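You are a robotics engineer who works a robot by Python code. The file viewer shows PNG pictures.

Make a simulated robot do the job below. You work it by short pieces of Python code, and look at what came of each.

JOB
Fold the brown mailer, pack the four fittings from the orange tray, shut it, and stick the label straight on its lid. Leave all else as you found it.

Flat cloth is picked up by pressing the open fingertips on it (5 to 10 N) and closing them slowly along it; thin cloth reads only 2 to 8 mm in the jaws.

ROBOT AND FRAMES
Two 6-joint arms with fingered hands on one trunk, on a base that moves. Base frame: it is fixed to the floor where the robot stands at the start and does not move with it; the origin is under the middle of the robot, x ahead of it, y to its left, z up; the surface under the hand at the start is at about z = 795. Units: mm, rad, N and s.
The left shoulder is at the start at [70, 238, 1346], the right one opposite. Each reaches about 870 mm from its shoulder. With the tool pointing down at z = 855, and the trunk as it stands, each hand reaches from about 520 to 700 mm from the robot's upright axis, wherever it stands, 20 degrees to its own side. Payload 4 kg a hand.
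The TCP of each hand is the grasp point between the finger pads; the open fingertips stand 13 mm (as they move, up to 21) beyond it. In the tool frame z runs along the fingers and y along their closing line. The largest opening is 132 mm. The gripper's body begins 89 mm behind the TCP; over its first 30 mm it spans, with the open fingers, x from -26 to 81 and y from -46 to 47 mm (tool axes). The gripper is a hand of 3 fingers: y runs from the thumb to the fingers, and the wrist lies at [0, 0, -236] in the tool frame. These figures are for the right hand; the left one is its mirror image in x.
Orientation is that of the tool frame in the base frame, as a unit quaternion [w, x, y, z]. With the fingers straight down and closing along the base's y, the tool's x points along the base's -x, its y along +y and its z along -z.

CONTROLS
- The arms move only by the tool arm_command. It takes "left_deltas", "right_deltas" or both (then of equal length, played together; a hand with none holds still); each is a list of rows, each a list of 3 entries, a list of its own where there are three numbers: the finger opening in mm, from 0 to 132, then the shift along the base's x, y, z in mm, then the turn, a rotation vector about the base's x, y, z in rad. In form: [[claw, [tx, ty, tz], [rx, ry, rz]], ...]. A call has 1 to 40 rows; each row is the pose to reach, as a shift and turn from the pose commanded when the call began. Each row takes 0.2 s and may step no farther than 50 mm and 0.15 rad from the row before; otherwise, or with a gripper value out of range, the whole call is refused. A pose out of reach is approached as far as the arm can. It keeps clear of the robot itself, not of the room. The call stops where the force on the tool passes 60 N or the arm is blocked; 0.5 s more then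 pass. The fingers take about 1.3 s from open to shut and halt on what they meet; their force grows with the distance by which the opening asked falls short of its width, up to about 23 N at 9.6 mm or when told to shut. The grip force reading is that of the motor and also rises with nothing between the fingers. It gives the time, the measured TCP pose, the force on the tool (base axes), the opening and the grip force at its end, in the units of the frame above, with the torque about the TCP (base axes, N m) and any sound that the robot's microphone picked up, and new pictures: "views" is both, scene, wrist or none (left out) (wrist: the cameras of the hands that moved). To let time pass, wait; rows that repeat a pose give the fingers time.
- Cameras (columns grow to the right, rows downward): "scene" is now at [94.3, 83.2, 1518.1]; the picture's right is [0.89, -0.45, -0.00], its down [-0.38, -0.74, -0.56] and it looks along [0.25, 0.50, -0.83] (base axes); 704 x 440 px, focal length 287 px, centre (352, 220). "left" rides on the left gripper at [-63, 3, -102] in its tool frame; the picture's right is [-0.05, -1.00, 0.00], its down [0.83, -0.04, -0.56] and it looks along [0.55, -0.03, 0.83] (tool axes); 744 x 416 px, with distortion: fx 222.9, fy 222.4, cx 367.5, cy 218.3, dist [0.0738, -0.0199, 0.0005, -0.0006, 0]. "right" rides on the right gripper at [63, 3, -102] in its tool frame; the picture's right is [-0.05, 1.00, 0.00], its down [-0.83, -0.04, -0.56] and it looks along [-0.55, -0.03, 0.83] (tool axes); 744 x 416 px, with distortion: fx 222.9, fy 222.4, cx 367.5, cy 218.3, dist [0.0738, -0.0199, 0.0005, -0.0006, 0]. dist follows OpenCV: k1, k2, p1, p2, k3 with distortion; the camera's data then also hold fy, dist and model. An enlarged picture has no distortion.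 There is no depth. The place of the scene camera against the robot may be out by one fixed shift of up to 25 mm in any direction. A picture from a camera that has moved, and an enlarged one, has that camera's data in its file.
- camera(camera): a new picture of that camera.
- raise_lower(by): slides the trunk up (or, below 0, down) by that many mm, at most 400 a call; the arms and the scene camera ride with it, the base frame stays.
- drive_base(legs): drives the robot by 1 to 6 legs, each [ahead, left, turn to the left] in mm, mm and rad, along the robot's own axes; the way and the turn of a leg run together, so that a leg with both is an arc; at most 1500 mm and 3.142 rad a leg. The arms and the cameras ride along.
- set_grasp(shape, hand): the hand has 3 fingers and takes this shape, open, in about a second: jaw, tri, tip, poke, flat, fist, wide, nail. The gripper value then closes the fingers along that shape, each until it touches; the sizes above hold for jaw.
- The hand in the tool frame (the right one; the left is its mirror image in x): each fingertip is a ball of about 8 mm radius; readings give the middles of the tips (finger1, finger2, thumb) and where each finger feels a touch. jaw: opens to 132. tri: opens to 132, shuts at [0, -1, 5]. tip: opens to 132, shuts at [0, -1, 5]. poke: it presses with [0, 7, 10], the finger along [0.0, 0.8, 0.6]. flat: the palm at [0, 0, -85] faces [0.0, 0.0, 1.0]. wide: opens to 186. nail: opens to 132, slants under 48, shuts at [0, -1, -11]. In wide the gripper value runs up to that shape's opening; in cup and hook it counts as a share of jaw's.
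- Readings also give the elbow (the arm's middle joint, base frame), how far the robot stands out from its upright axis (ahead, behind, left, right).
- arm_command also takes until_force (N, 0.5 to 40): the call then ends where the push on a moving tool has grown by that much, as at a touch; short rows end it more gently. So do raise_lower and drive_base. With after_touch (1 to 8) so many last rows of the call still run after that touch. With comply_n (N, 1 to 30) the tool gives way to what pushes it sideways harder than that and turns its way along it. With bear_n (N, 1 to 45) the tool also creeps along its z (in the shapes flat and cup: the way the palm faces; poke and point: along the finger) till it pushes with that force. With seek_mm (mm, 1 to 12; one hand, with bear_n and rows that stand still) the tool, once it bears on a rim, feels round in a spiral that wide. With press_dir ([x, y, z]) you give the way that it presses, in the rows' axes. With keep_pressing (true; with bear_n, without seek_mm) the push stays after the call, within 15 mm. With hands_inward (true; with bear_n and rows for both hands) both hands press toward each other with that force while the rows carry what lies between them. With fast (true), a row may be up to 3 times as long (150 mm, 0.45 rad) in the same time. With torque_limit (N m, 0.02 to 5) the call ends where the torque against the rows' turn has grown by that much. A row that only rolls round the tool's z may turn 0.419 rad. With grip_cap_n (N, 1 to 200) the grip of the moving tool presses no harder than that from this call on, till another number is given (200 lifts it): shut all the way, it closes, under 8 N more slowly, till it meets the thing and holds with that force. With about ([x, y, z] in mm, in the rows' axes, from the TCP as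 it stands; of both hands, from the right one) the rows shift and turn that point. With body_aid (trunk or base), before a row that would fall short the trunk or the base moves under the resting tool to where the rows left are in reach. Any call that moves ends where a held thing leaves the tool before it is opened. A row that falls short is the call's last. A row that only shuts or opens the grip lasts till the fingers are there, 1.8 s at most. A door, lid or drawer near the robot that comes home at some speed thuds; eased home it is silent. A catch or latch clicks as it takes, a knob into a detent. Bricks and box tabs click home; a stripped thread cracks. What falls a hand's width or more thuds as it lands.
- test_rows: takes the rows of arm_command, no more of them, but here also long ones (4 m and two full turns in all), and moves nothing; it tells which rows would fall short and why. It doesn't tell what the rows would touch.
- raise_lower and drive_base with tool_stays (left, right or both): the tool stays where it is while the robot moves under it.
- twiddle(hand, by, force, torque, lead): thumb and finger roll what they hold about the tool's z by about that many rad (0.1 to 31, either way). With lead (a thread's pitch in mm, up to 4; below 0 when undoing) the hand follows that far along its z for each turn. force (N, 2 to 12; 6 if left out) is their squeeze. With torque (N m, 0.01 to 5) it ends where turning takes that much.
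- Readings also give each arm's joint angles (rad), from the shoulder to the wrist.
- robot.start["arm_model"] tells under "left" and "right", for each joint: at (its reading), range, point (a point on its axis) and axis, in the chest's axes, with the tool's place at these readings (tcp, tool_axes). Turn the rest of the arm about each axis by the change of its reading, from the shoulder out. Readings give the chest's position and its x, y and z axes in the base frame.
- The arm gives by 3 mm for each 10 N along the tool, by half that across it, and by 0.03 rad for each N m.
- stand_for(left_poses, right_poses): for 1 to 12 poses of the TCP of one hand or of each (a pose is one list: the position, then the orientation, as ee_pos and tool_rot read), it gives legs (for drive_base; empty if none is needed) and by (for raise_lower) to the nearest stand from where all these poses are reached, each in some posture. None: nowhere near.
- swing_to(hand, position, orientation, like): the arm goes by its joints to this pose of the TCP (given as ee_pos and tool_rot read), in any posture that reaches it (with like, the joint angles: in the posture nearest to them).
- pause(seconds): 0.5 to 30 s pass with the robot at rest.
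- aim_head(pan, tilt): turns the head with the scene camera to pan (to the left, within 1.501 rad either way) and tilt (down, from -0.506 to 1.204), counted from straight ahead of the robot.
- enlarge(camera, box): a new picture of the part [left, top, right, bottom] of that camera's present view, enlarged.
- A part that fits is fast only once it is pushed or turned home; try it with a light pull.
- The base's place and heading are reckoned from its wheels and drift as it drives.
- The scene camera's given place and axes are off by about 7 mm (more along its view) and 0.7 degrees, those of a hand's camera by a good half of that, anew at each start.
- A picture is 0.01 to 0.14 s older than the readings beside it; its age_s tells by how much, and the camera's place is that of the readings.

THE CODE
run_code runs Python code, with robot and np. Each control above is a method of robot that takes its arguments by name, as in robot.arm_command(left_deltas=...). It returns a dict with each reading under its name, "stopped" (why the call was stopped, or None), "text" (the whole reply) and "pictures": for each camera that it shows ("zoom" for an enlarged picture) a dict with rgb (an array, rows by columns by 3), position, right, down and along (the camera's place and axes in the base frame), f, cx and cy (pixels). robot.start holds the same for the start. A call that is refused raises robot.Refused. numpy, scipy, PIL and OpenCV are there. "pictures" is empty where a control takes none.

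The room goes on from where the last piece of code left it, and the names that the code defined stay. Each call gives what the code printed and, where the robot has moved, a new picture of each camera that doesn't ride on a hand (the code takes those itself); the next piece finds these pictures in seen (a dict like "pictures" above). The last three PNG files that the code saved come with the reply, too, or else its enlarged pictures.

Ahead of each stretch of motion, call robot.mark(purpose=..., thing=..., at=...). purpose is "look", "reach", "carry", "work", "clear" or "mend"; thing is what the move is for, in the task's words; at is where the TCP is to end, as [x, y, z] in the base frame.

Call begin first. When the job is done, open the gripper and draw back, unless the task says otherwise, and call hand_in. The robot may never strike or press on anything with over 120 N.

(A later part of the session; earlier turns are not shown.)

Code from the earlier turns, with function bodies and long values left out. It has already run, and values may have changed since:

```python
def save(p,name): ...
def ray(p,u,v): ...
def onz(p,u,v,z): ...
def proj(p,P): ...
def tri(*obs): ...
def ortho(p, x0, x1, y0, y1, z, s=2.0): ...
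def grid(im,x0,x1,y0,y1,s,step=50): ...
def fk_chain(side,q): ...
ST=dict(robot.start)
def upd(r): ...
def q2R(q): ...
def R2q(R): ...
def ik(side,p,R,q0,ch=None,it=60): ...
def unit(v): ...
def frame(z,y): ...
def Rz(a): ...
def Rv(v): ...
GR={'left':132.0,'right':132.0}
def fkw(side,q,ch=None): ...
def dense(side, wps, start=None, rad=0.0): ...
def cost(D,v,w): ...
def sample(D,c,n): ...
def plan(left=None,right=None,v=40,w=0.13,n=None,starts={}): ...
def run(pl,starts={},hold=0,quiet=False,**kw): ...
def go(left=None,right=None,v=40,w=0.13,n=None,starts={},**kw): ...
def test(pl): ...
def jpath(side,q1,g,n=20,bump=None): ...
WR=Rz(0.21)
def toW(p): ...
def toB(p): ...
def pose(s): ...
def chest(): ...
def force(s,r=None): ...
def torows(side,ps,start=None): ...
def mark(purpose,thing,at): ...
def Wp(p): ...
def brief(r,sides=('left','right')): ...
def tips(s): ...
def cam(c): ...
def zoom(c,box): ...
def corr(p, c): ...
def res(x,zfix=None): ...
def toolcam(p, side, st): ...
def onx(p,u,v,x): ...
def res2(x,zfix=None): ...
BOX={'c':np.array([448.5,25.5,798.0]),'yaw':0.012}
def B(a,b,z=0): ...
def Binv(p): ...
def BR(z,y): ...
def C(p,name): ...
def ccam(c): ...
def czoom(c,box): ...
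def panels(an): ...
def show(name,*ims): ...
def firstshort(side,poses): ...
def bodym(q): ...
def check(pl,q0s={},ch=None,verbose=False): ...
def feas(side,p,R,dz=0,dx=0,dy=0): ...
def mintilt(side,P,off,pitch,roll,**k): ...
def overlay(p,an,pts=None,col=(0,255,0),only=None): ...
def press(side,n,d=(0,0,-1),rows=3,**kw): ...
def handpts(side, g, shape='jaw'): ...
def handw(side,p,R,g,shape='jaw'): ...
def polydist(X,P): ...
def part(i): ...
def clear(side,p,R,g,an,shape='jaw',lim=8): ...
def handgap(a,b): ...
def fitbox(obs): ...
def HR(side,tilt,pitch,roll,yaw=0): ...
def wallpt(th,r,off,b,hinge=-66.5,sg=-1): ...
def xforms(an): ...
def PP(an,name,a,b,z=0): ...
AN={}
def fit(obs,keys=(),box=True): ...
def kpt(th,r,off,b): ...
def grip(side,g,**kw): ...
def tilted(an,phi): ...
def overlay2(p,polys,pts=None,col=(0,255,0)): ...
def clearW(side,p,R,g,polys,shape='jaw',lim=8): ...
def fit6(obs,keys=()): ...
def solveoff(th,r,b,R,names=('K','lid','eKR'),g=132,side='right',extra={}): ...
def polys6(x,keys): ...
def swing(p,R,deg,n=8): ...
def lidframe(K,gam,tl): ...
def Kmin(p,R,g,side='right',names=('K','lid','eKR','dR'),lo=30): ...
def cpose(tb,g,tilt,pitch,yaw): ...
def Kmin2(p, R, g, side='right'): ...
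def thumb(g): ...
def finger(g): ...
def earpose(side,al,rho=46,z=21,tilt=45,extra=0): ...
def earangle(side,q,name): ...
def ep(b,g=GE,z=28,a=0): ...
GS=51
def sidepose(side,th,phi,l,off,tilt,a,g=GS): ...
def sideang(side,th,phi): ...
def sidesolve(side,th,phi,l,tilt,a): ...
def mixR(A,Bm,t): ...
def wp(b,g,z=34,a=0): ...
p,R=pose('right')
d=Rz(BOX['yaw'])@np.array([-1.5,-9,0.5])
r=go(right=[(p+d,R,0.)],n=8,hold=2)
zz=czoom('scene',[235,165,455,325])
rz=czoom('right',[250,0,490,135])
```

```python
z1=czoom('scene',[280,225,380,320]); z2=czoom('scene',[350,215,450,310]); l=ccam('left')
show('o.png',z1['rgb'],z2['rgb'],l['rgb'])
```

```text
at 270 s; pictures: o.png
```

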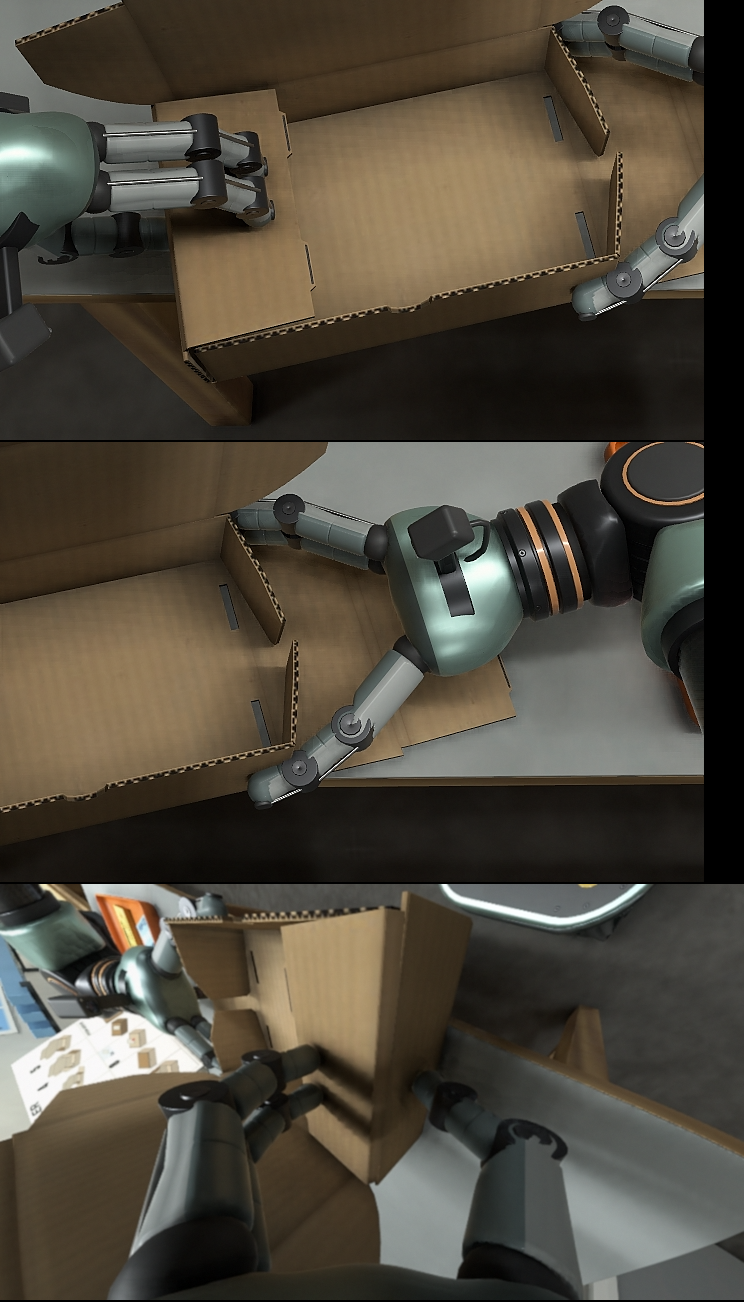

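```python
AN.update(F=90,K=90,oL=88,sL=48,iL=48)
obs=[(z1,553,118,'base',35,-100.5),(z1,214,381,'base',-68,106),(z1,188,350,'F',-128.5,105),(z1,275,89,'iL',60,237),(z1,314,317,'iL',-60,237),(z1,158,104,'iL',63,177.5),
(z2,515,716-442,'iR',-60,-237),(z2,293,743-442,'F',-128.5,-105),(z2,231,514-442,'K',127.5,-105),(z2,229,606-442,'base',35,-100.5),(z1,17,41,'dL',231,150),
(l,472,925-884,'base',-68,108),(l,282,927-884,'iL',-60,237),(l,391,907-884,'sL',-63,172),(l,374,1182-884,'sL',63,172)]
fit(obs,['F','K','oL','sL','iL','lid'])
show('o.png',overlay(z1,AN),overlay(l,AN))
print(Binv(tips('right')),Binv(tips('left')))
```

```text
box [349.65  59.52 798.  ] 0.226 {'F': 94, 'K': 91, 'lid': -2, 'dR': 0, 'oL': 90, 'eFL': 90, 'eKL': 90, 'sL': 12, 'iL': 85, 'eKR': 83, 'eFR': 72} res [1.2 1.9 3.3 0.7 0.4 0.3 0.7 0.5 1.1 1.5 0.1 1.3 1.7 2.8 1.5]
[[ 81.14 -92.63  39.41]
 [ 76.69 -97.05  15.27]
 [-76.09 -91.12  27.26]] [[ -4.41  64.49  72.32]
 [ 19.17  62.67  72.51]
 [  8.64 116.73  30.17]]
at 270 s; pictures: o.png
```

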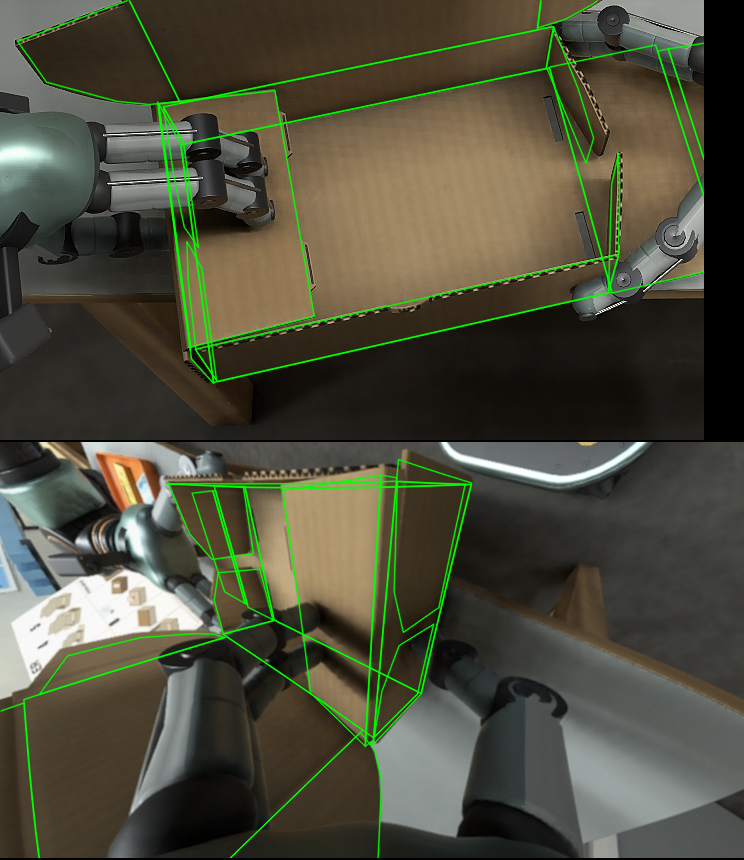

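```python
sc=[(90,108,42,32,6),(90,122,45,25,5)]
S2=[sidesolve('left',*x)[0] for x in sc]
for x,q in zip(sc,S2): print(x,q[0],Binv(q[0]+q[1]@finger(GS)),Binv(q[0]+q[1]@thumb(GS)))
mark('work','left side wall of the brown mailer',S2[-1][0])
r=go(left=S2,v=7,w=0.08)
z1=czoom('scene',[280,225,380,320]);rz=czoom('right',[250,0,490,135]);l=ccam('left')
AN.update(sideang('left',90,122))
show('o.png',z1['rgb'],rz['rgb'],overlay(l,AN,only=['base','oL','iL']))
print(Binv(tips('right')),Binv(tips('left')))
```

```text
(90, 108, 42, 32, 6) [335.31 148.49 848.36] [ 6.   58.86 63.88] [  6.   116.9   28.44]
(90, 122, 45, 25, 5) [334.18 148.92 839.74] [ 5.   58.12 51.36] [  5.   120.04  23.26]
left 4 rows; err 0.0 margins [0.8  0.45 0.46 2.05 0.4  1.72] body 0.21 jump 0.11 q_end [-0.33  0.05  0.    2.05  0.47 -1.6  -1.28]
t 271.7 stopped: None
  left [334.5 147.1 841.4] F [1.1 0.3 2.4] M [-0.06 -0.02  0.02] w 50.4 gf 0.1
  right [374.4 -31.5 827. ] F [-0.4 -2.6  3. ] M [ 0.02 -0.06  0.11] w 129.9 gf 12.2
  > left_touch: [[-12.3, 27.5, 9.1], [12.7, 28.3, 9.0], -]
  > right_touch: [[12.1, 66.4, -12.6], [-11.1, 66.3, -6.1], [0.4, -68.7, -9.9]]
[[ 76.63 -88.34  39.  ]
 [ 76.45 -93.55  15.86]
 [-73.41 -89.84  28.34]] [[ -7.83  57.35  52.68]
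 [ 15.77  56.66  52.59]
 [  5.13 117.54  25.22]]
at 272 s; pictures: scene, o.png
```

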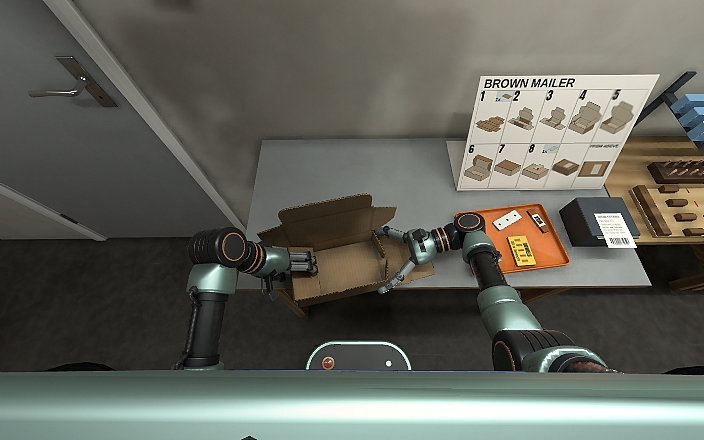

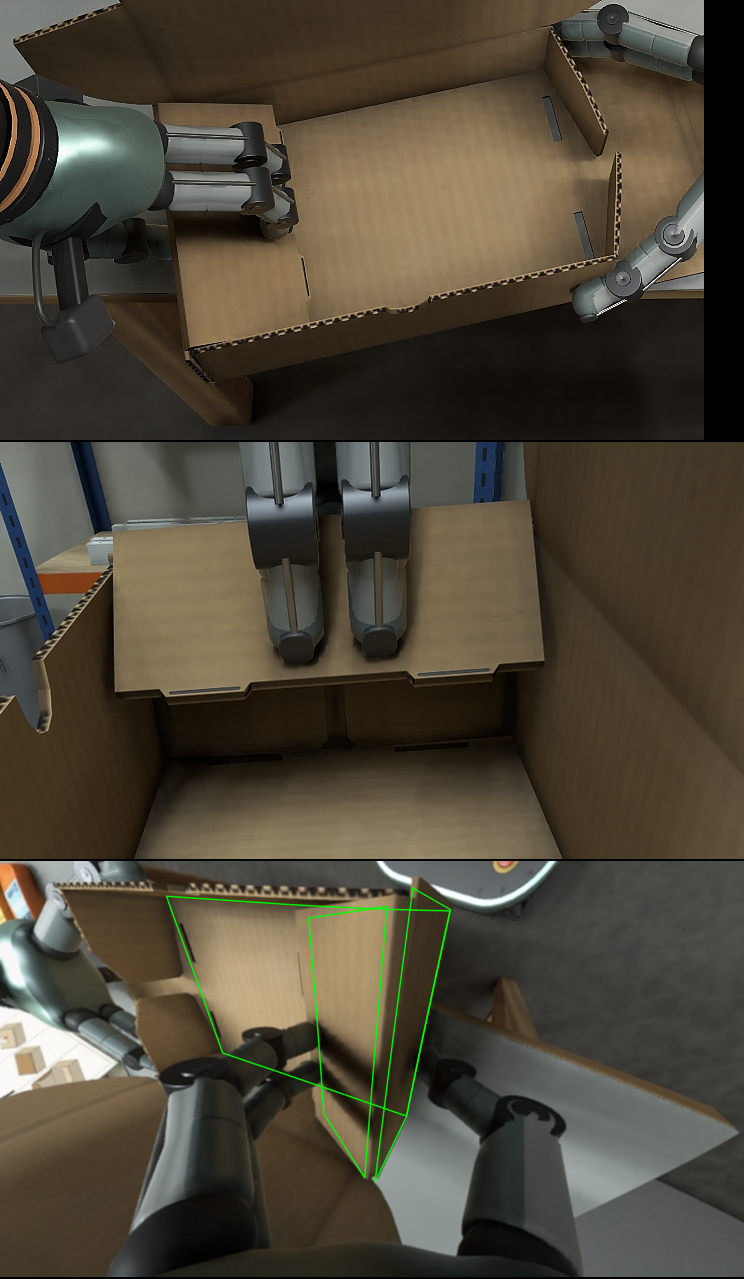

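```python
def mp(side,b,z,tilt,a,g):
    s=1 if side=='left' else -1
    R=HR(side,tilt,0,90);return (B(a,s*b,z)-R@np.array([0,-.5,4.6]),R,g)
path=[mp('left',95,29,20,5,0.),mp('left',103.5,23,14,5,0.)]
print(clear('left',*mp('left',103.7,23,14,5,10.),sideang('left',90,180),shape='wide'))
GR['left']=0.
mark('work','left side wall of the brown mailer',path[-1][0])
r=go(left=path,n=6,hold=3,grip_cap_n=7)
z1=czoom('scene',[280,225,380,320]);rz=czoom('right',[250,0,490,135]);l=ccam('left')
AN.update(sideang('left',90,180))
show('o.png',z1['rgb'],rz['rgb'],overlay(l,AN,only=['base','oL','iL']))
print(Binv(tips('right')),Binv(tips('left')))
```

```text
{'eFL': (4.9, 'thtip'), 'eKL': (1.7, 'thtip'), 'oL': (-0.3, 'thtip'), 'iL': (0.7, 'f1tip')}
left 6 rows; err 0.0 margins [0.83 0.31 0.46 2.44 0.33 1.65] body 0.068 jump 0.05 q_end [-0.31 -0.09  0.    2.04  0.16 -1.68 -1.35]
t 272.6 stopped: stopped in row 3 (left hand): the held thing left the tool; the commanded pose is now the measured one
  left [333.7 152.1 835.7] F [-0.7  0.2  0.1] M [-0.03  0.01  0.  ] w 43.0 gf 5.1
  right [373.9 -31.9 827.6] F [-0.2  0.1  0. ] M [-0.03 -0.03 -0.02] w 130.4 gf 11.8
  > left_touch: [[-11.7, 23.3, 7.4], [12.3, 22.9, 7.4], [0.0, -22.2, 7.3]]
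  > right_touch: [[12.1, 66.3, -11.7], [-11.0, 66.3, -6.3], [0.3, -68.3, -10.0]]
[[ 77.37 -87.74  40.29]
 [ 75.88 -93.84  16.46]
 [-73.99 -90.13  28.94]] [[ -6.66  64.62  44.51]
 [ 16.85  64.69  44.86]
 [  5.64 118.44  22.44]]
at 273 s; pictures: scene, o.png
```

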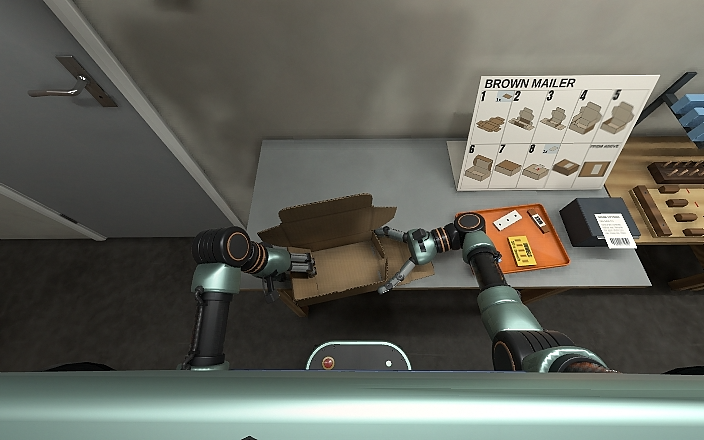

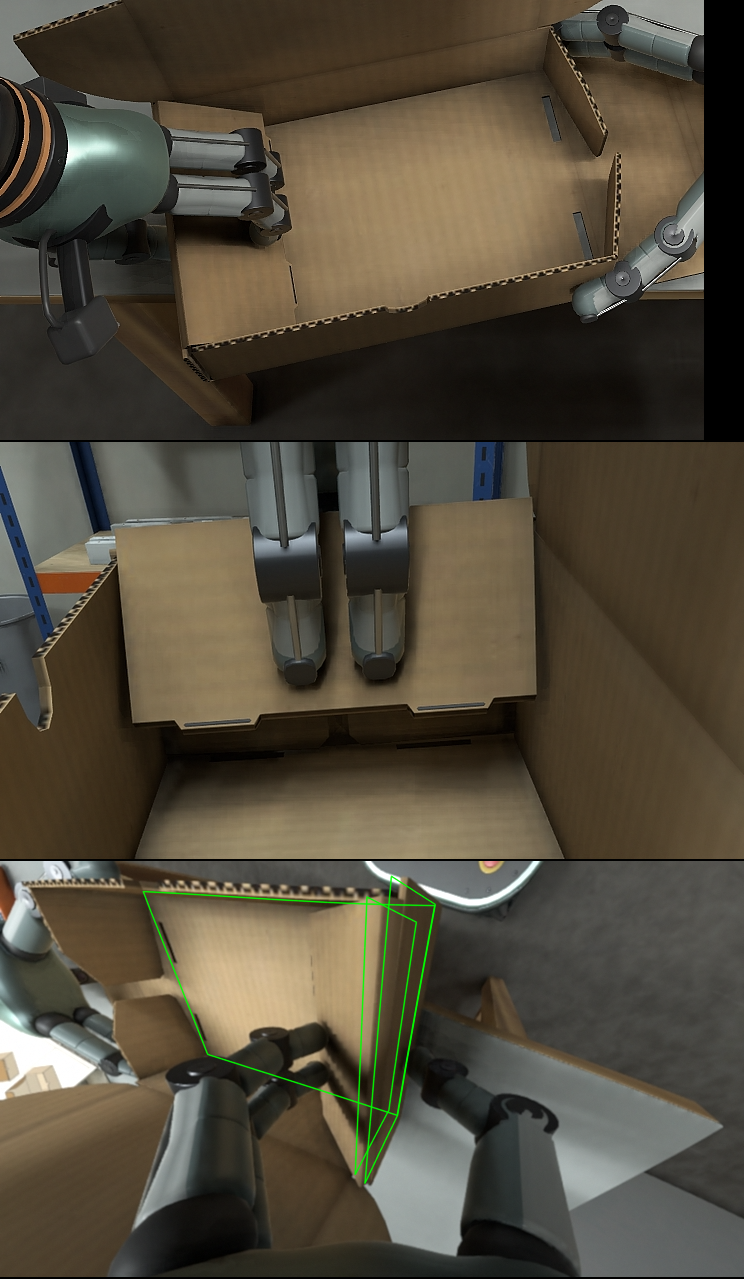

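```python
path=[mp('left',96,28,19,5,0.),mp('left',103.5,24,14,5,0.)]
r=go(left=path,n=8,hold=3,grip_cap_n=9)
z1=czoom('scene',[280,225,380,320]);rz=czoom('right',[250,0,490,135]);l=ccam('left')
show('o.png',z1['rgb'],rz['rgb'],overlay(l,AN,only=['base','oL','iL']))
print(Binv(tips('right')),Binv(tips('left')))
```

```text
left 8 rows; err 0.0 margins [0.83 0.31 0.47 2.47 0.32 1.65] body 0.068 jump 0.04 q_end [-0.31 -0.09  0.    2.04  0.15 -1.69 -1.35]
t 275.9 stopped: None
  left [330.1 161.4 827.3] F [ 0.6 -0.5  0.1] M [-0.01  0.   -0.01] w 18.9 gf 9.1
  right [373.8 -32.5 827. ] F [ 0.3 -0.1  0.4] M [ 0.04 -0.03  0.07] w 130.5 gf 11.9
  > left_mean force: [-0.45, 0.58, -0.62]
  > left_touch: [[-11.6, 10.3, 4.6], [12.5, 10.0, 3.7], [0.0, -7.9, 4.0]]
  > right_mean force: [-0.21, -0.49, 0.64]
  > right_touch: [[12.2, 66.2, -12.8], [-10.6, 66.2, -6.0], [-0.3, -68.1, -10.1]]
[[ 77.19 -88.2   39.72]
 [ 75.71 -94.25  15.87]
 [-74.16 -90.87  28.33]] [[ -7.68  87.22  28.81]
 [ 16.12  87.09  28.71]
 [  3.68 116.51  24.08]]
at 276 s; pictures: scene, o.png
```

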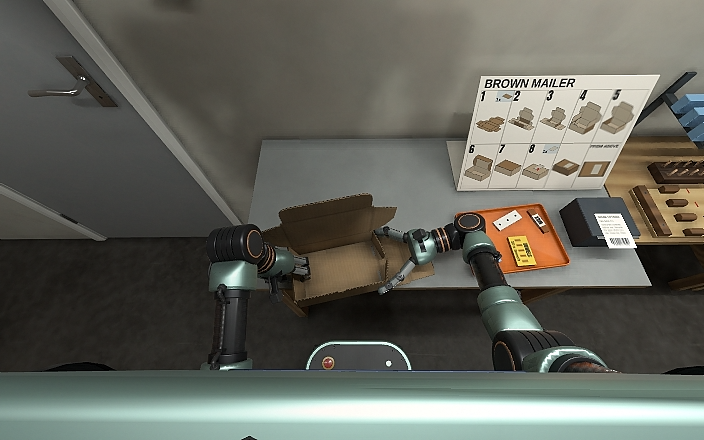

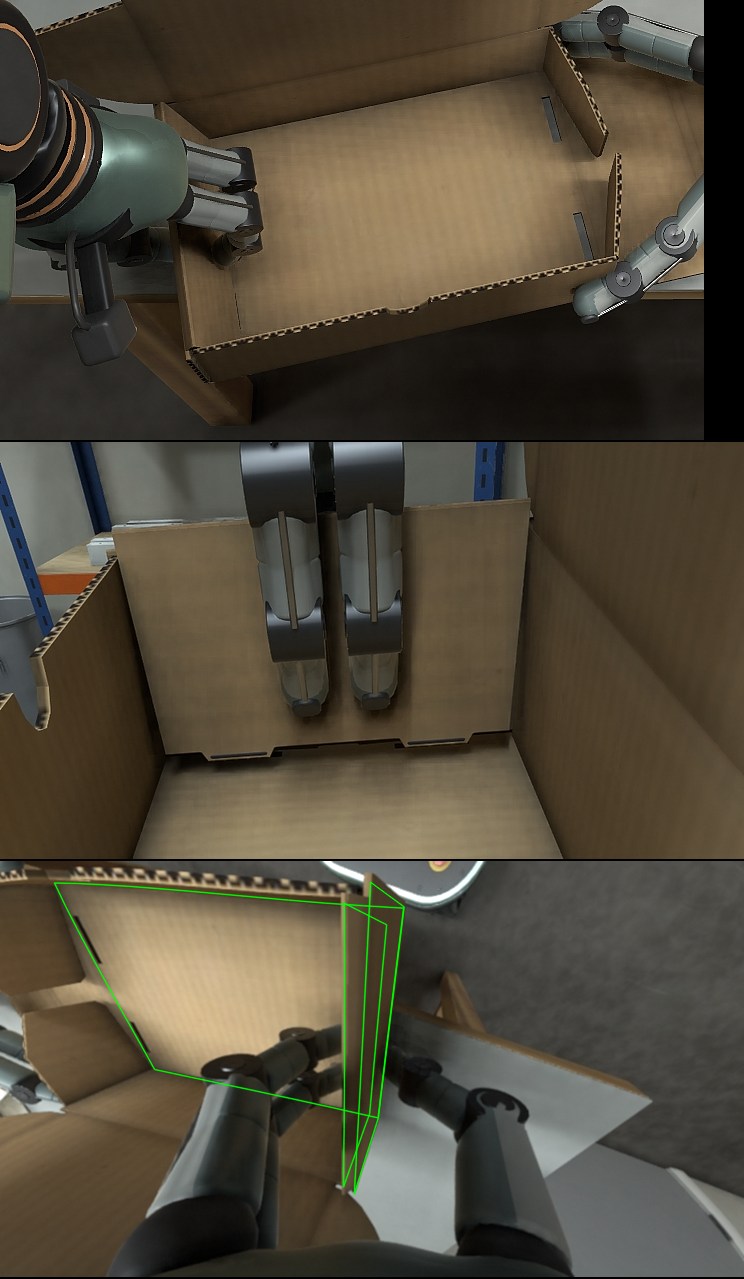

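```python
r=upd(robot.arm_command(left_deltas=[[0.,[0,0,0],[0,0,0]]]*4,grip_cap_n=200));brief(r)
print([ (k,v) for k,v in r.items() if 'sound' in k or 'heard' in k])
z1=czoom('scene',[280,225,380,320]);rz=czoom('right',[280,20,460,125]);l=ccam('left')
show('o.png',rz['rgb'],l['rgb'])
print(Binv(tips('right')),Binv(tips('left')))
```

```text
t 276.7 stopped: None
  left [330.7 163.1 828.3] F [-0.2  1.5 -1.3] M [0.07 0.   0.02] w 16.5 gf 22.6
  right [373.9 -33.  827.1] F [ 0.4 -1.4  0.7] M [0.   0.   0.13] w 130.5 gf 11.6
  > left_mean force: [0.13, 1.01, -0.88]
  > left_touch: [[-10.8, 9.4, 4.2], [12.4, 8.4, 3.2], [0.2, -5.5, 2.2]]
  > right_mean force: [0.29, -0.9, 0.54]
  > right_touch: [[12.5, 65.7, -12.1], [-11.6, 66.1, -5.5], [0.1, -68.5, -10.3]]
[]
[[ 77.21 -88.65  39.82]
 [ 75.73 -94.7   15.97]
 [-74.14 -91.31  28.43]] [[ -7.91  90.58  29.06]
 [ 17.09  90.65  29.76]
 [  4.49 116.49  25.34]]
at 277 s; pictures: scene, o.png
```

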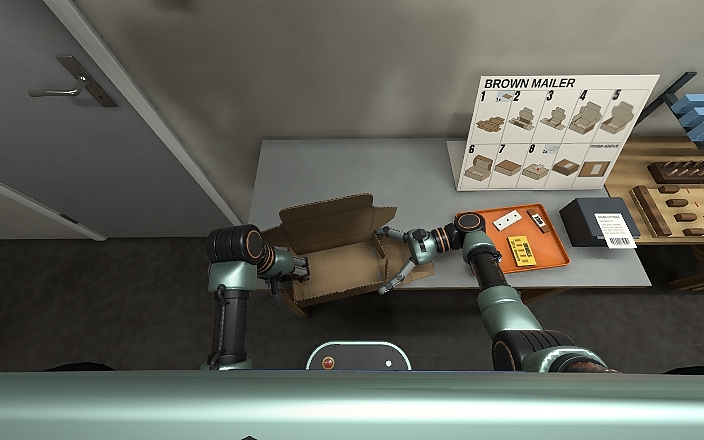

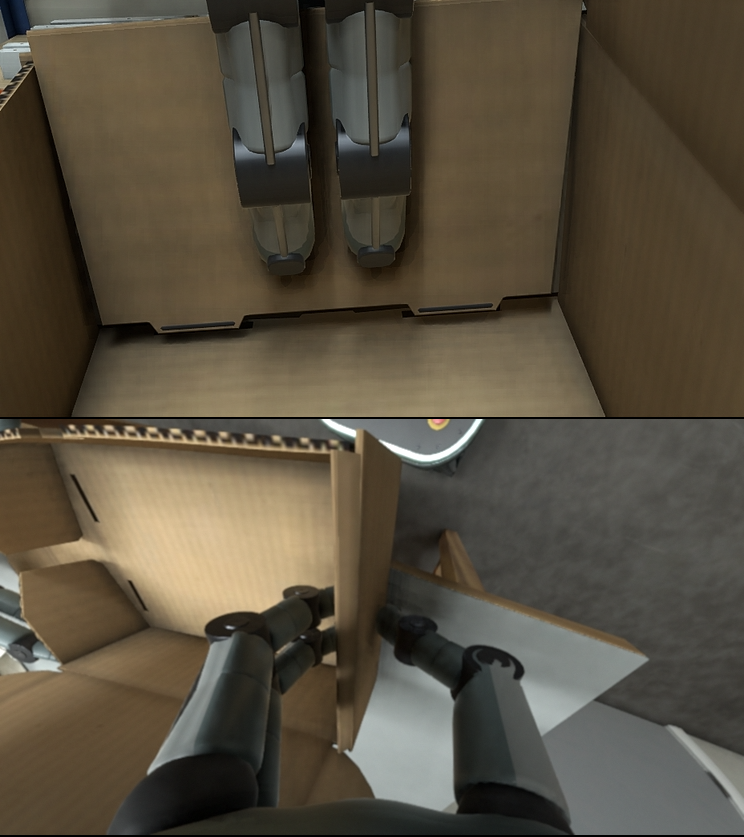

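```python
r=press('left',26,rows=6)
print([ (k,v) for k,v in r.items() if 'sound' in k or 'heard' in k])
rz=czoom('right',[280,20,460,125]);l=ccam('left')
show('o.png',rz['rgb'],l['rgb'])
print(Binv(tips('right')),Binv(tips('left')))
```

```text
t 278.1 stopped: None
  left [330.1 164.9 820.6] F [-5.7  6.8 25. ] M [ 0.03  0.04 -0.02] w 18.5 gf 23.1
  right [371.8 -33.2 827.6] F [ 1.2 -3.1 -0.4] M [ 0.04  0.01 -0.07] w 130.5 gf 11.8
  > left_mean force: [-4.85, 4.14, 16.18]
  > left_touch: [[-11.6, 8.0, 1.2], [12.0, 7.8, 2.5], [-0.6, -4.2, 1.3]]
  > right_mean force: [1.32, -2.31, -0.13]
  > right_touch: [[11.9, 66.1, -11.3], [-10.7, 65.9, -6.1], [0.4, -68.0, -10.1]]
[]
[[ 75.1  -88.68  40.45]
 [ 73.65 -94.79  16.62]
 [-76.24 -90.82  28.77]] [[ -7.75  94.01  23.07]
 [ 16.26  93.58  22.73]
 [  4.65 115.71  20.43]]
at 278 s; pictures: scene, o.png
```

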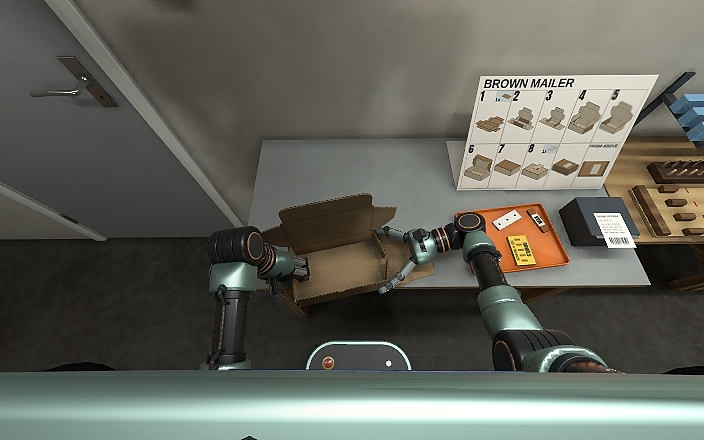

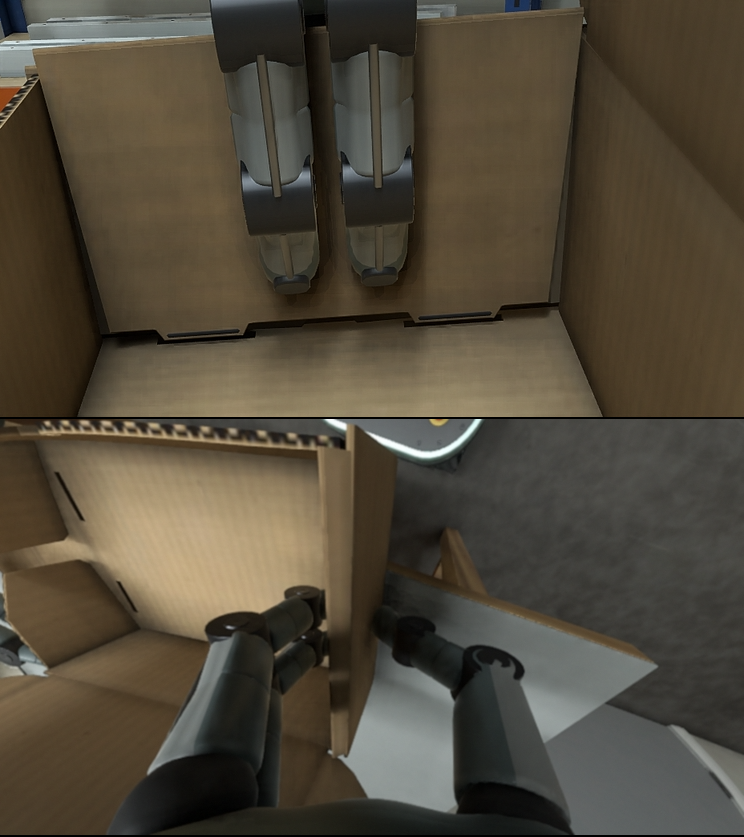

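```python
rz=czoom('right',[300,80,424,120]);rz2=czoom('right',[270,10,350,55]); lz=czoom('left',[280,0,420,80])
show('o.png',rz['rgb'],rz2['rgb'],lz['rgb'])
print(r['text'])
```

```text
time_s: 278.1
left_ee_pos: [296.2, 641.7, 820.6]
left_tool_rot: [0.119, 0.969, 0.215, 0.032]
left_contact_force: [-7.0, 5.5, 25.0]
left_mean force: [-4.85, 4.14, 16.18]
left_moment: [0.02, 0.05, -0.02]
left_grip_width: 18.5
left_grasp_force: 23.1
left_shape: wide
left_fingertips: [[-12.4, 12.8, 2.6], [11.6, 13.1, 3.3], [0.0, -8.9, 0.0]]
left_touch: [[-11.6, 8.0, 1.2], [12.0, 7.8, 2.5], [-0.6, -4.2, 1.3]]
left_joint angles: [-0.321, -0.091, 0.0, 2.039, 0.155, -1.656, -1.353]
left_elbow: [-35.9, 618.7, 1036.9]
right_ee_pos: [378.3, 456.6, 827.6]
right_tool_rot: [-0.509, 0.432, 0.666, 0.332]
right_contact_force: [1.8, -2.8, -0.4]
right_mean force: [1.32, -2.31, -0.13]
right_moment: [0.04, 0.02, -0.07]
right_grip_width: 130.5
right_grasp_force: 11.8
right_shape: wide
right_fingertips: [[12.4, 74.2, 5.0], [-12.2, 72.8, 5.3], [0.2, -77.1, 3.2]]
right_touch: [[11.9, 66.1, -11.3], [-10.7, 65.9, -6.1], [0.4, -68.0, -10.1]]
right_joint angles: [0.119, 0.038, 0.0, 1.077, 1.281, -1.681, -0.424]
right_elbow: [193.6, 197.3, 1031.9]
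left joints allow a turn about the tool's z of: [1.571, -4.363]
trunk travel left (down, up): [-792.0, 148.0]
robot x, y, heading: [5.9, 416.0, 0.21]
stands out: [473.0, 235.0, 297.0, 307.0]
chest position: [7.5, 411.6, 1346.9]
chest axes: [[0.9785, 0.2064, 0.0012], [-0.2064, 0.9785, 0.0003], [-0.0011, -0.0005, 1.0]]
head pan, tilt: [0.0, 1.098]
at 278 s; pictures: o.png
```

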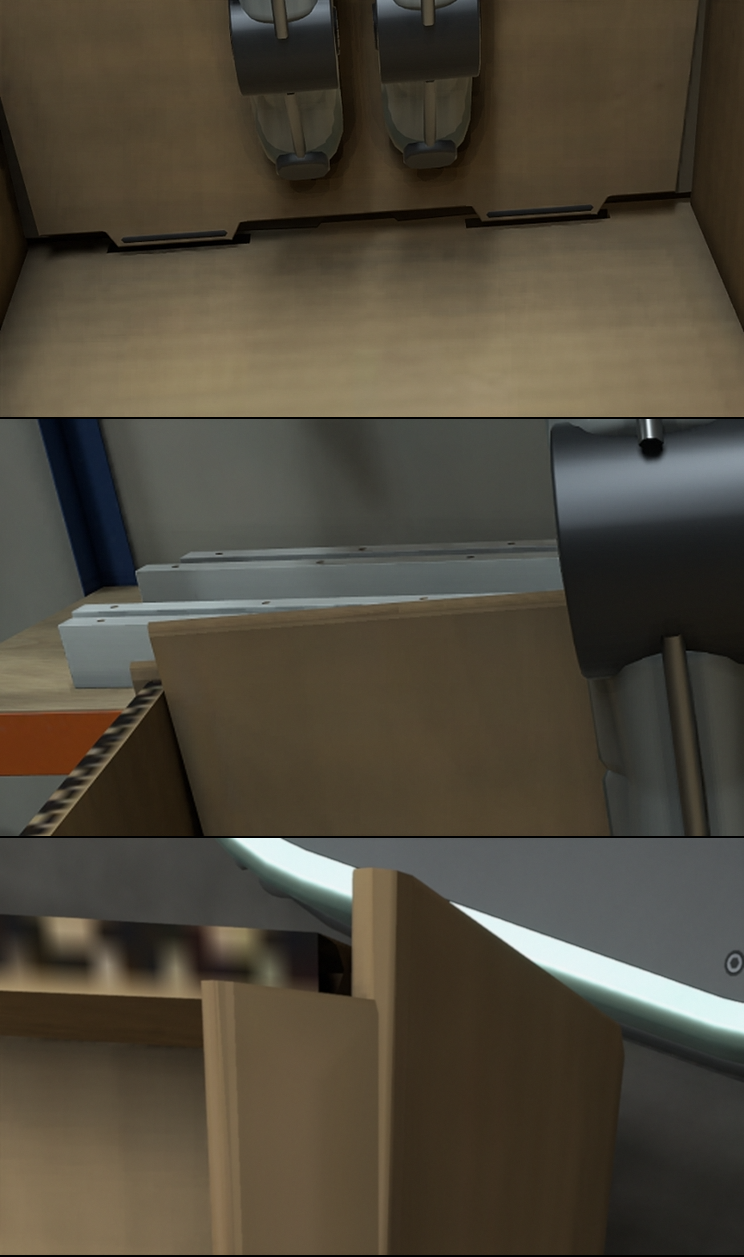

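```python
rv=WR@Rz(BOX['yaw'])@np.array([1.,0,0])
rows=[[0.,[0,0,0],[float(x) for x in rv*a]] for a in (0.015,0.03,0.045,0.06,0.06,0.06,0.06,0.06)]
print(Rv(WR.T@rv*0.06)@pose('left')[1][:,2],pose('left')[1][:,2])
r=upd(robot.arm_command(left_deltas=rows,bear_n=42,press_dir=[0,0,-1]));brief(r)
print([ (k,v) for k,v in r.items() if 'sound' in k or 'heard' in k])
rz=czoom('right',[280,20,460,125]);rz1=czoom('right',[300,80,424,120])
show('o.png',rz['rgb'],rz1['rgb'])
print(Binv(tips('left')),ST['left_fingertips'])
for g in (10,30):
    X,r_=handw('left',np.zeros(3),np.eye(3),g,'jaw'); print(g); print(np.c_[X,r_][0:18].round(1)[:,1:].tolist())
```

```text
[ 0.05 -0.18 -0.98] [ 0.07 -0.24 -0.97]
t 280.0 stopped: None
  left [328.5 166.6 811.9] F [-7.1 13.4 37.7] M [-0.13 -0.   -0.01] w 19.4 gf 22.9
  right [371.3 -33.5 828. ] F [ 1.2 -2.7 -1.2] M [ 0.06  0.03 -0.03] w 130.5 gf 11.5
  > left_mean force: [-10.14, 11.23, 37.45]
  > left_touch: [[-11.6, 7.4, 2.4], [11.9, 7.4, 1.9], [0.3, -1.4, -2.2]]
  > right_mean force: [2.41, -3.57, -0.94]
  > right_touch: [[12.7, 65.7, -12.3], [-11.1, 66.3, -6.4], [-0.1, -67.5, -10.2]]
[]
[[ -8.89  95.96  13.54]
 [ 15.12  95.6   13.37]
 [  3.72 116.42  15.13]] [[-12.4, 12.8, 2.6], [11.6, 13.1, 3.3], [0.3, -7.0, -2.6]]
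10
[[28.0, -92.0, 13.0], [30.0, -81.8, 12.6], [32.0, -71.5, 12.2], [34.0, -61.3, 11.8], [36.0, -51.0, 11.4], [38.0, -40.8, 11.0], [38.0, -40.8, 11.0], [35.6, -34.7, 10.7], [33.2, -28.6, 10.4], [30.8, -22.5, 10.1], [28.5, -16.5, 9.8], [26.1, -10.4, 9.5], [26.1, -10.4, 9.5], [23.5, -7.4, 9.2], [20.9, -4.4, 8.9], [18.2, -1.5, 8.6], [15.6, 1.5, 8.3], [13.0, 4.5, 8.0]]
30
[[28.0, -92.0, 13.0], [30.8, -82.1, 12.6], [33.6, -72.1, 12.2], [36.3, -62.2, 11.8], [39.1, -52.2, 11.4], [41.9, -42.3, 11.0], [41.9, -42.3, 11.0], [40.4, -36.0, 10.7], [38.9, -29.8, 10.4], [37.3, -23.6, 10.1], [35.8, -17.4, 9.8], [34.3, -11.1, 9.5], [34.3, -11.1, 9.5], [32.0, -8.0, 9.2], [29.8, -4.9, 8.9], [27.5, -1.8, 8.6], [25.3, 1.4, 8.3], [23.0, 4.5, 8.0]]
at 280 s; pictures: scene, o.png
```

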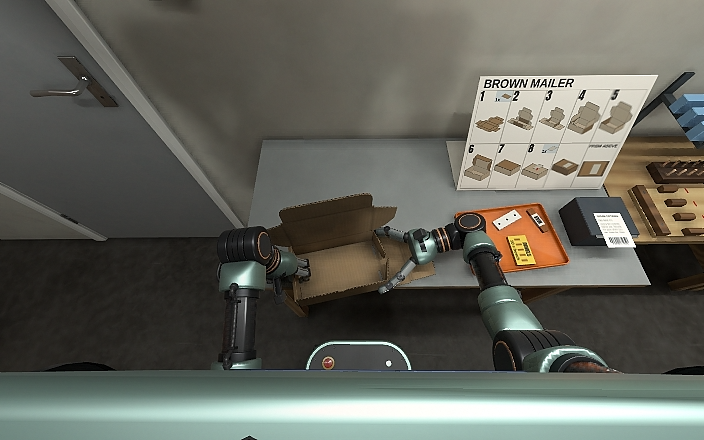

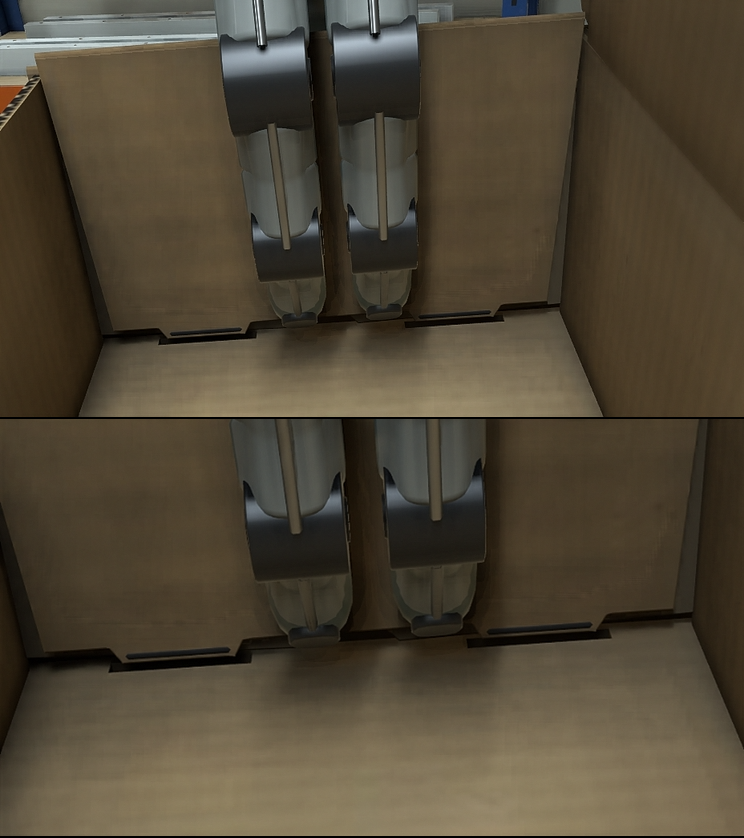

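```python
r=press('left',3,rows=4)
print(Binv(tips('left')),ST['left_fingertips'])
print([ (j['range']) for j in robot.start['arm_model']['left']['joints']] if 'joints' in robot.start['arm_model']['left'] else robot.start['arm_model']['left'])
```

```text
t 280.9 stopped: None
  left [330.5 165.  814.9] F [-1.3  7.   4.6] M [0.09 0.03 0.  ] w 16.0 gf 22.2
  right [373.  -33.9 827.9] F [ 0.6 -4.3 -0.5] M [ 0.04 -0.08  0.12] w 130.5 gf 11.8
  > left_mean force: [-5.03, 8.04, 15.86]
  > left_touch: [[-11.2, 7.0, 3.0], [11.7, 7.2, 3.3], [-0.2, -1.4, -0.1]]
  > right_mean force: [1.51, -3.9, -0.17]
  > right_touch: [[12.9, 66.7, -12.0], [-11.7, 66.0, -6.0], [0.1, -69.3, -9.4]]
[[ -7.05  94.43  14.87]
 [ 17.04  94.05  15.79]
 [  5.17 115.29  15.93]] [[-12.1, 12.1, 4.2], [12.0, 12.7, 3.5], [0.2, -8.2, -0.5]]
{'at': [-0.42848, 1.52315, 0.0, 0.74386, 1.86628, -1.2514, 0.68574], 'range': [[-1.15192, 2.96706], [-0.40143, 2.56563], [0.0, 0.0], [0.03491, 2.51327], [-2.86234, 2.86234], [-2.00713, 2.00713], [-3.00197, 3.00197]], 'point': [[66.8, 164.7, 1.0], [66.8, 234.5, 1.1], [64.9, 330.6, -2.8], [87.7, 554.8, -24.4], [128.1, 649.3, -47.4], [257.2, 807.1, -113.9], [257.4, 807.2, -168.9]], 'axis': [[0.0, -1.0, -0.0023], [0.9106, 0.001, -0.4132], [0.0, 0.0, 0.0], [-0.4128, -0.0455, -0.9097], [-0.6021, -0.7358, 0.31], [0.774, -0.6332, 0.0006], [-0.0031, -0.0029, 1.0]], 'slides': [False, False, False, False, False, False, False], 'tcp': [258.0, 807.8, -350.2], 'tool_axes': [[-1.0, 0.0, -0.0031], [-0.0001, 1.0, 0.0029], [0.0031, 0.0029, -1.0]]}
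at 281 s; pictures: scene
```

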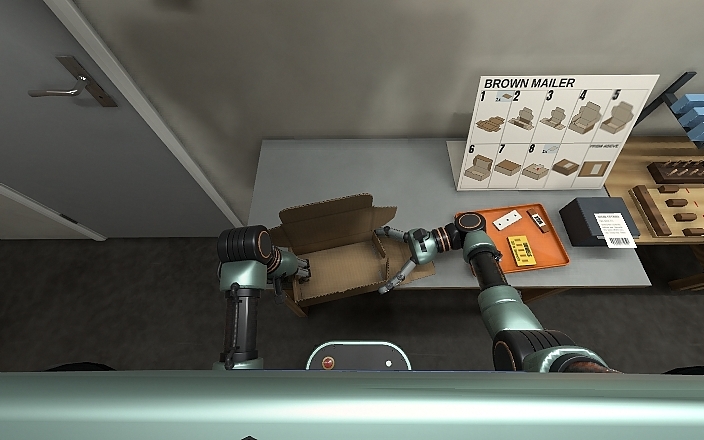

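```python
BOX0=dict(c=BOX['c'].copy(),yaw=BOX['yaw'])
BOX['c'][:2]=[324.6,59.5];BOX['yaw']=-0.10
anS=dict(AN,F=92,K=91,oL=90,sL=52,iL=128,eFL=90,eKL=90,eFR=72,eKR=72)
def Spose(side,tilt,pitch,roll,g,af,bf=92.,zf=36.):
    s=1 if side=='left' else -1
    R=HR(side,tilt,pitch,roll);f=finger(g)+np.array([-12.*s,0,0])
    return (B(af,s*bf,zf)-R@f,R,g)
res=[]
for tilt in (-15,-10,-5,0,5,10):
  for pitch in (25,32,40,48):
    for roll in np.arange(125,181,1.):
        R=HR('left',tilt,pitch,roll)
        v=Rz(-BOX['yaw'])@R
        # thumb - front finger = (12, -(g+17), -0.7)
        def d(g): return v@np.array([12,-(g+17),-.7])
        if d(130)[2]<43: continue
        gs=np.linspace(0,130,261);g=gs[np.argmin([abs(d(x)[2]-43) for x in gs])]
        if abs(d(g)[1]-10.8)>0.55: continue
        af=min(-5,42-d(g)[0]);q=Spose('left',tilt,pitch,roll,g,af)
        X,r_=handw('left',*q);Xb=Binv(X);P=panels(anS)
        dd={n:polydist(Xb,P[n])-r_-1.2 for n in('iL','F','K','lid','dL','oL','sL')}
        fr=slice(18,36)
        link=dd['iL'][18:33].min()-dd['iL'][35]
        oth=min(dd['F'].min(),dd['lid'].min(),dd['dL'].min(),dd['K'].min())
        out=[feas('left',q[0],q[1],dy=dy) for dy in(0,-30,-60)]
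        print(tilt,pitch,roll,'g',g,'d',d(g).round(0),'link',round(link,1),'oth',round(oth,1),[o[0] for o in out],out[1][1].round(2),round(bodym(out[0][1]),2))
BOX['c'][:]=BOX0['c'];BOX['yaw']=BOX0['yaw']
```

```text
-15 25 166.0 g 77.0 d [84. 11. 43.] link 2.8 oth -6.6 [np.False_, np.False_, np.False_] [-0.67 -0.4   0.    2.23 -0.56 -0.91 -3.  ] -0.24
-15 32 162.0 g 58.0 d [62. 11. 43.] link 3.3 oth 2.1 [np.False_, np.False_, np.False_] [-0.71 -0.4   0.    2.2  -0.48 -0.77 -3.  ] -0.24
-15 40 159.0 g 45.5 d [46. 11. 43.] link 3.7 oth 6.3 [np.False_, np.False_, np.False_] [-0.76 -0.4   0.    2.16 -0.39 -0.59 -3.  ] -0.24
-15 48 156.0 g 37.5 d [34. 11. 43.] link 4.1 oth -1.9 [np.False_, np.False_, np.False_] [-0.83 -0.4   0.    2.12 -0.26 -0.37 -3.  ] -0.24
-10 25 166.0 g 79.0 d [86. 11. 43.] link 1.9 oth -8.8 [np.False_, np.False_, np.False_] [-0.66 -0.4   0.    2.25 -0.42 -1.02 -3.  ] -0.24
-10 32 163.0 g 60.0 d [64. 11. 43.] link 2.3 oth 1.1 [np.False_, np.False_, np.False_] [-0.7  -0.4   0.    2.23 -0.34 -0.87 -3.  ] -0.24
-10 40 159.0 g 46.5 d [47. 11. 43.] link 2.9 oth 6.4 [np.False_, np.False_, np.False_] [-0.75 -0.4   0.    2.19 -0.24 -0.68 -3.  ] -0.24
-10 48 156.0 g 38.5 d [35. 11. 43.] link 3.3 oth -2.6 [np.False_, np.False_, np.False_] [-0.82 -0.4   0.    2.15 -0.1  -0.45 -3.  ] -0.24
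-10 48 157.0 g 38.5 d [35. 10. 43.] link 3.2 oth -2.7 [np.False_, np.False_, np.False_] [-0.82 -0.4   0.    2.15 -0.1  -0.45 -3.  ] -0.24
-5 25 167.0 g 81.0 d [88. 10. 43.] link 0.9 oth -11.1 [np.False_, np.False_, np.False_] [-0.64 -0.4   0.    2.27 -0.29 -1.13 -3.  ] -0.24
-5 40 160.0 g 47.5 d [49. 11. 43.] link 1.9 oth 5.2 [np.False_, np.False_, np.False_] [-0.74 -0.4   0.    2.21 -0.11 -0.76 -3.  ] -0.24
-5 48 157.0 g 39.0 d [36. 11. 43.] link 2.4 oth -3.1 [np.False_, np.False_, np.False_] [-0.81 -0.37  0.    2.17  0.03 -0.52 -3.  ] -0.24
0 25 167.0 g 83.0 d [90. 11. 43.] link -0.4 oth -10.5 [np.False_, np.False_, np.False_] [-0.62 -0.34  0.    2.28 -0.13 -1.22 -3.  ] -0.24
0 32 164.0 g 63.0 d [68. 11. 43.] link -0.3 oth -1.3 [np.False_, np.False_, np.False_] [-0.67 -0.32  0.    2.26 -0.06 -1.04 -3.  ] -0.24
0 40 160.0 g 49.0 d [50. 11. 43.] link 1.1 oth 3.5 [np.False_, np.False_, np.False_] [-0.72 -0.28  0.    2.23  0.03 -0.83 -3.  ] -0.24
0 48 157.0 g 40.0 d [38. 11. 43.] link 1.5 oth -3.2 [np.False_, np.False_, np.False_] [-0.79 -0.24  0.    2.18  0.16 -0.58 -3.  ] -0.24
5 32 164.0 g 64.5 d [69. 11. 43.] link -4.1 oth -2.2 [np.False_, np.False_, np.False_] [-0.65 -0.16  0.    2.27  0.09 -1.09 -3.  ] -0.22
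5 40 161.0 g 50.0 d [52. 10. 43.] link -3.0 oth 2.2 [np.False_, np.False_, np.False_] [-0.71 -0.14  0.    2.23  0.16 -0.86 -3.  ] -0.18
5 48 158.0 g 41.0 d [39. 11. 43.] link -3.8 oth -3.0 [np.False_, np.False_, np.False_] [-0.78 -0.12  0.    2.19  0.29 -0.62 -3.  ] -0.14
10 32 164.0 g 66.0 d [71. 11. 43.] link -8.0 oth -3.1 [np.False_, np.False_, np.True_] [-0.64 -0.02  0.    2.26  0.25 -1.1  -3.  ] -0.06
10 40 161.0 g 51.0 d [53. 11. 43.] link -7.4 oth 1.2 [np.False_, np.False_, np.True_] [-0.69 -0.    0.    2.23  0.31 -0.87 -3.  ] -0.04
10 48 158.0 g 41.5 d [40. 11. 43.] link -8.9 oth -2.8 [np.False_, np.False_, np.False_] [-0.76  0.01  0.    2.18  0.43 -0.64 -3.  ] -0.01
at 281 s; pictures: none, as the robot has not moved
```

```python
ra=czoom('right',[305,95,355,123]);rb=czoom('right',[375,90,425,118]);rc_=czoom('right',[270,20,320,48]); lz=czoom('left',[280,0,400,70])
show('o.png',ra['rgb'],rb['rgb'],rc_['rgb'],lz['rgb'])
print(Binv(ra['position']),ra['f'])
```

```text
[   6.24 -178.29  113.98] 3160.9
at 281 s; pictures: o.png
```

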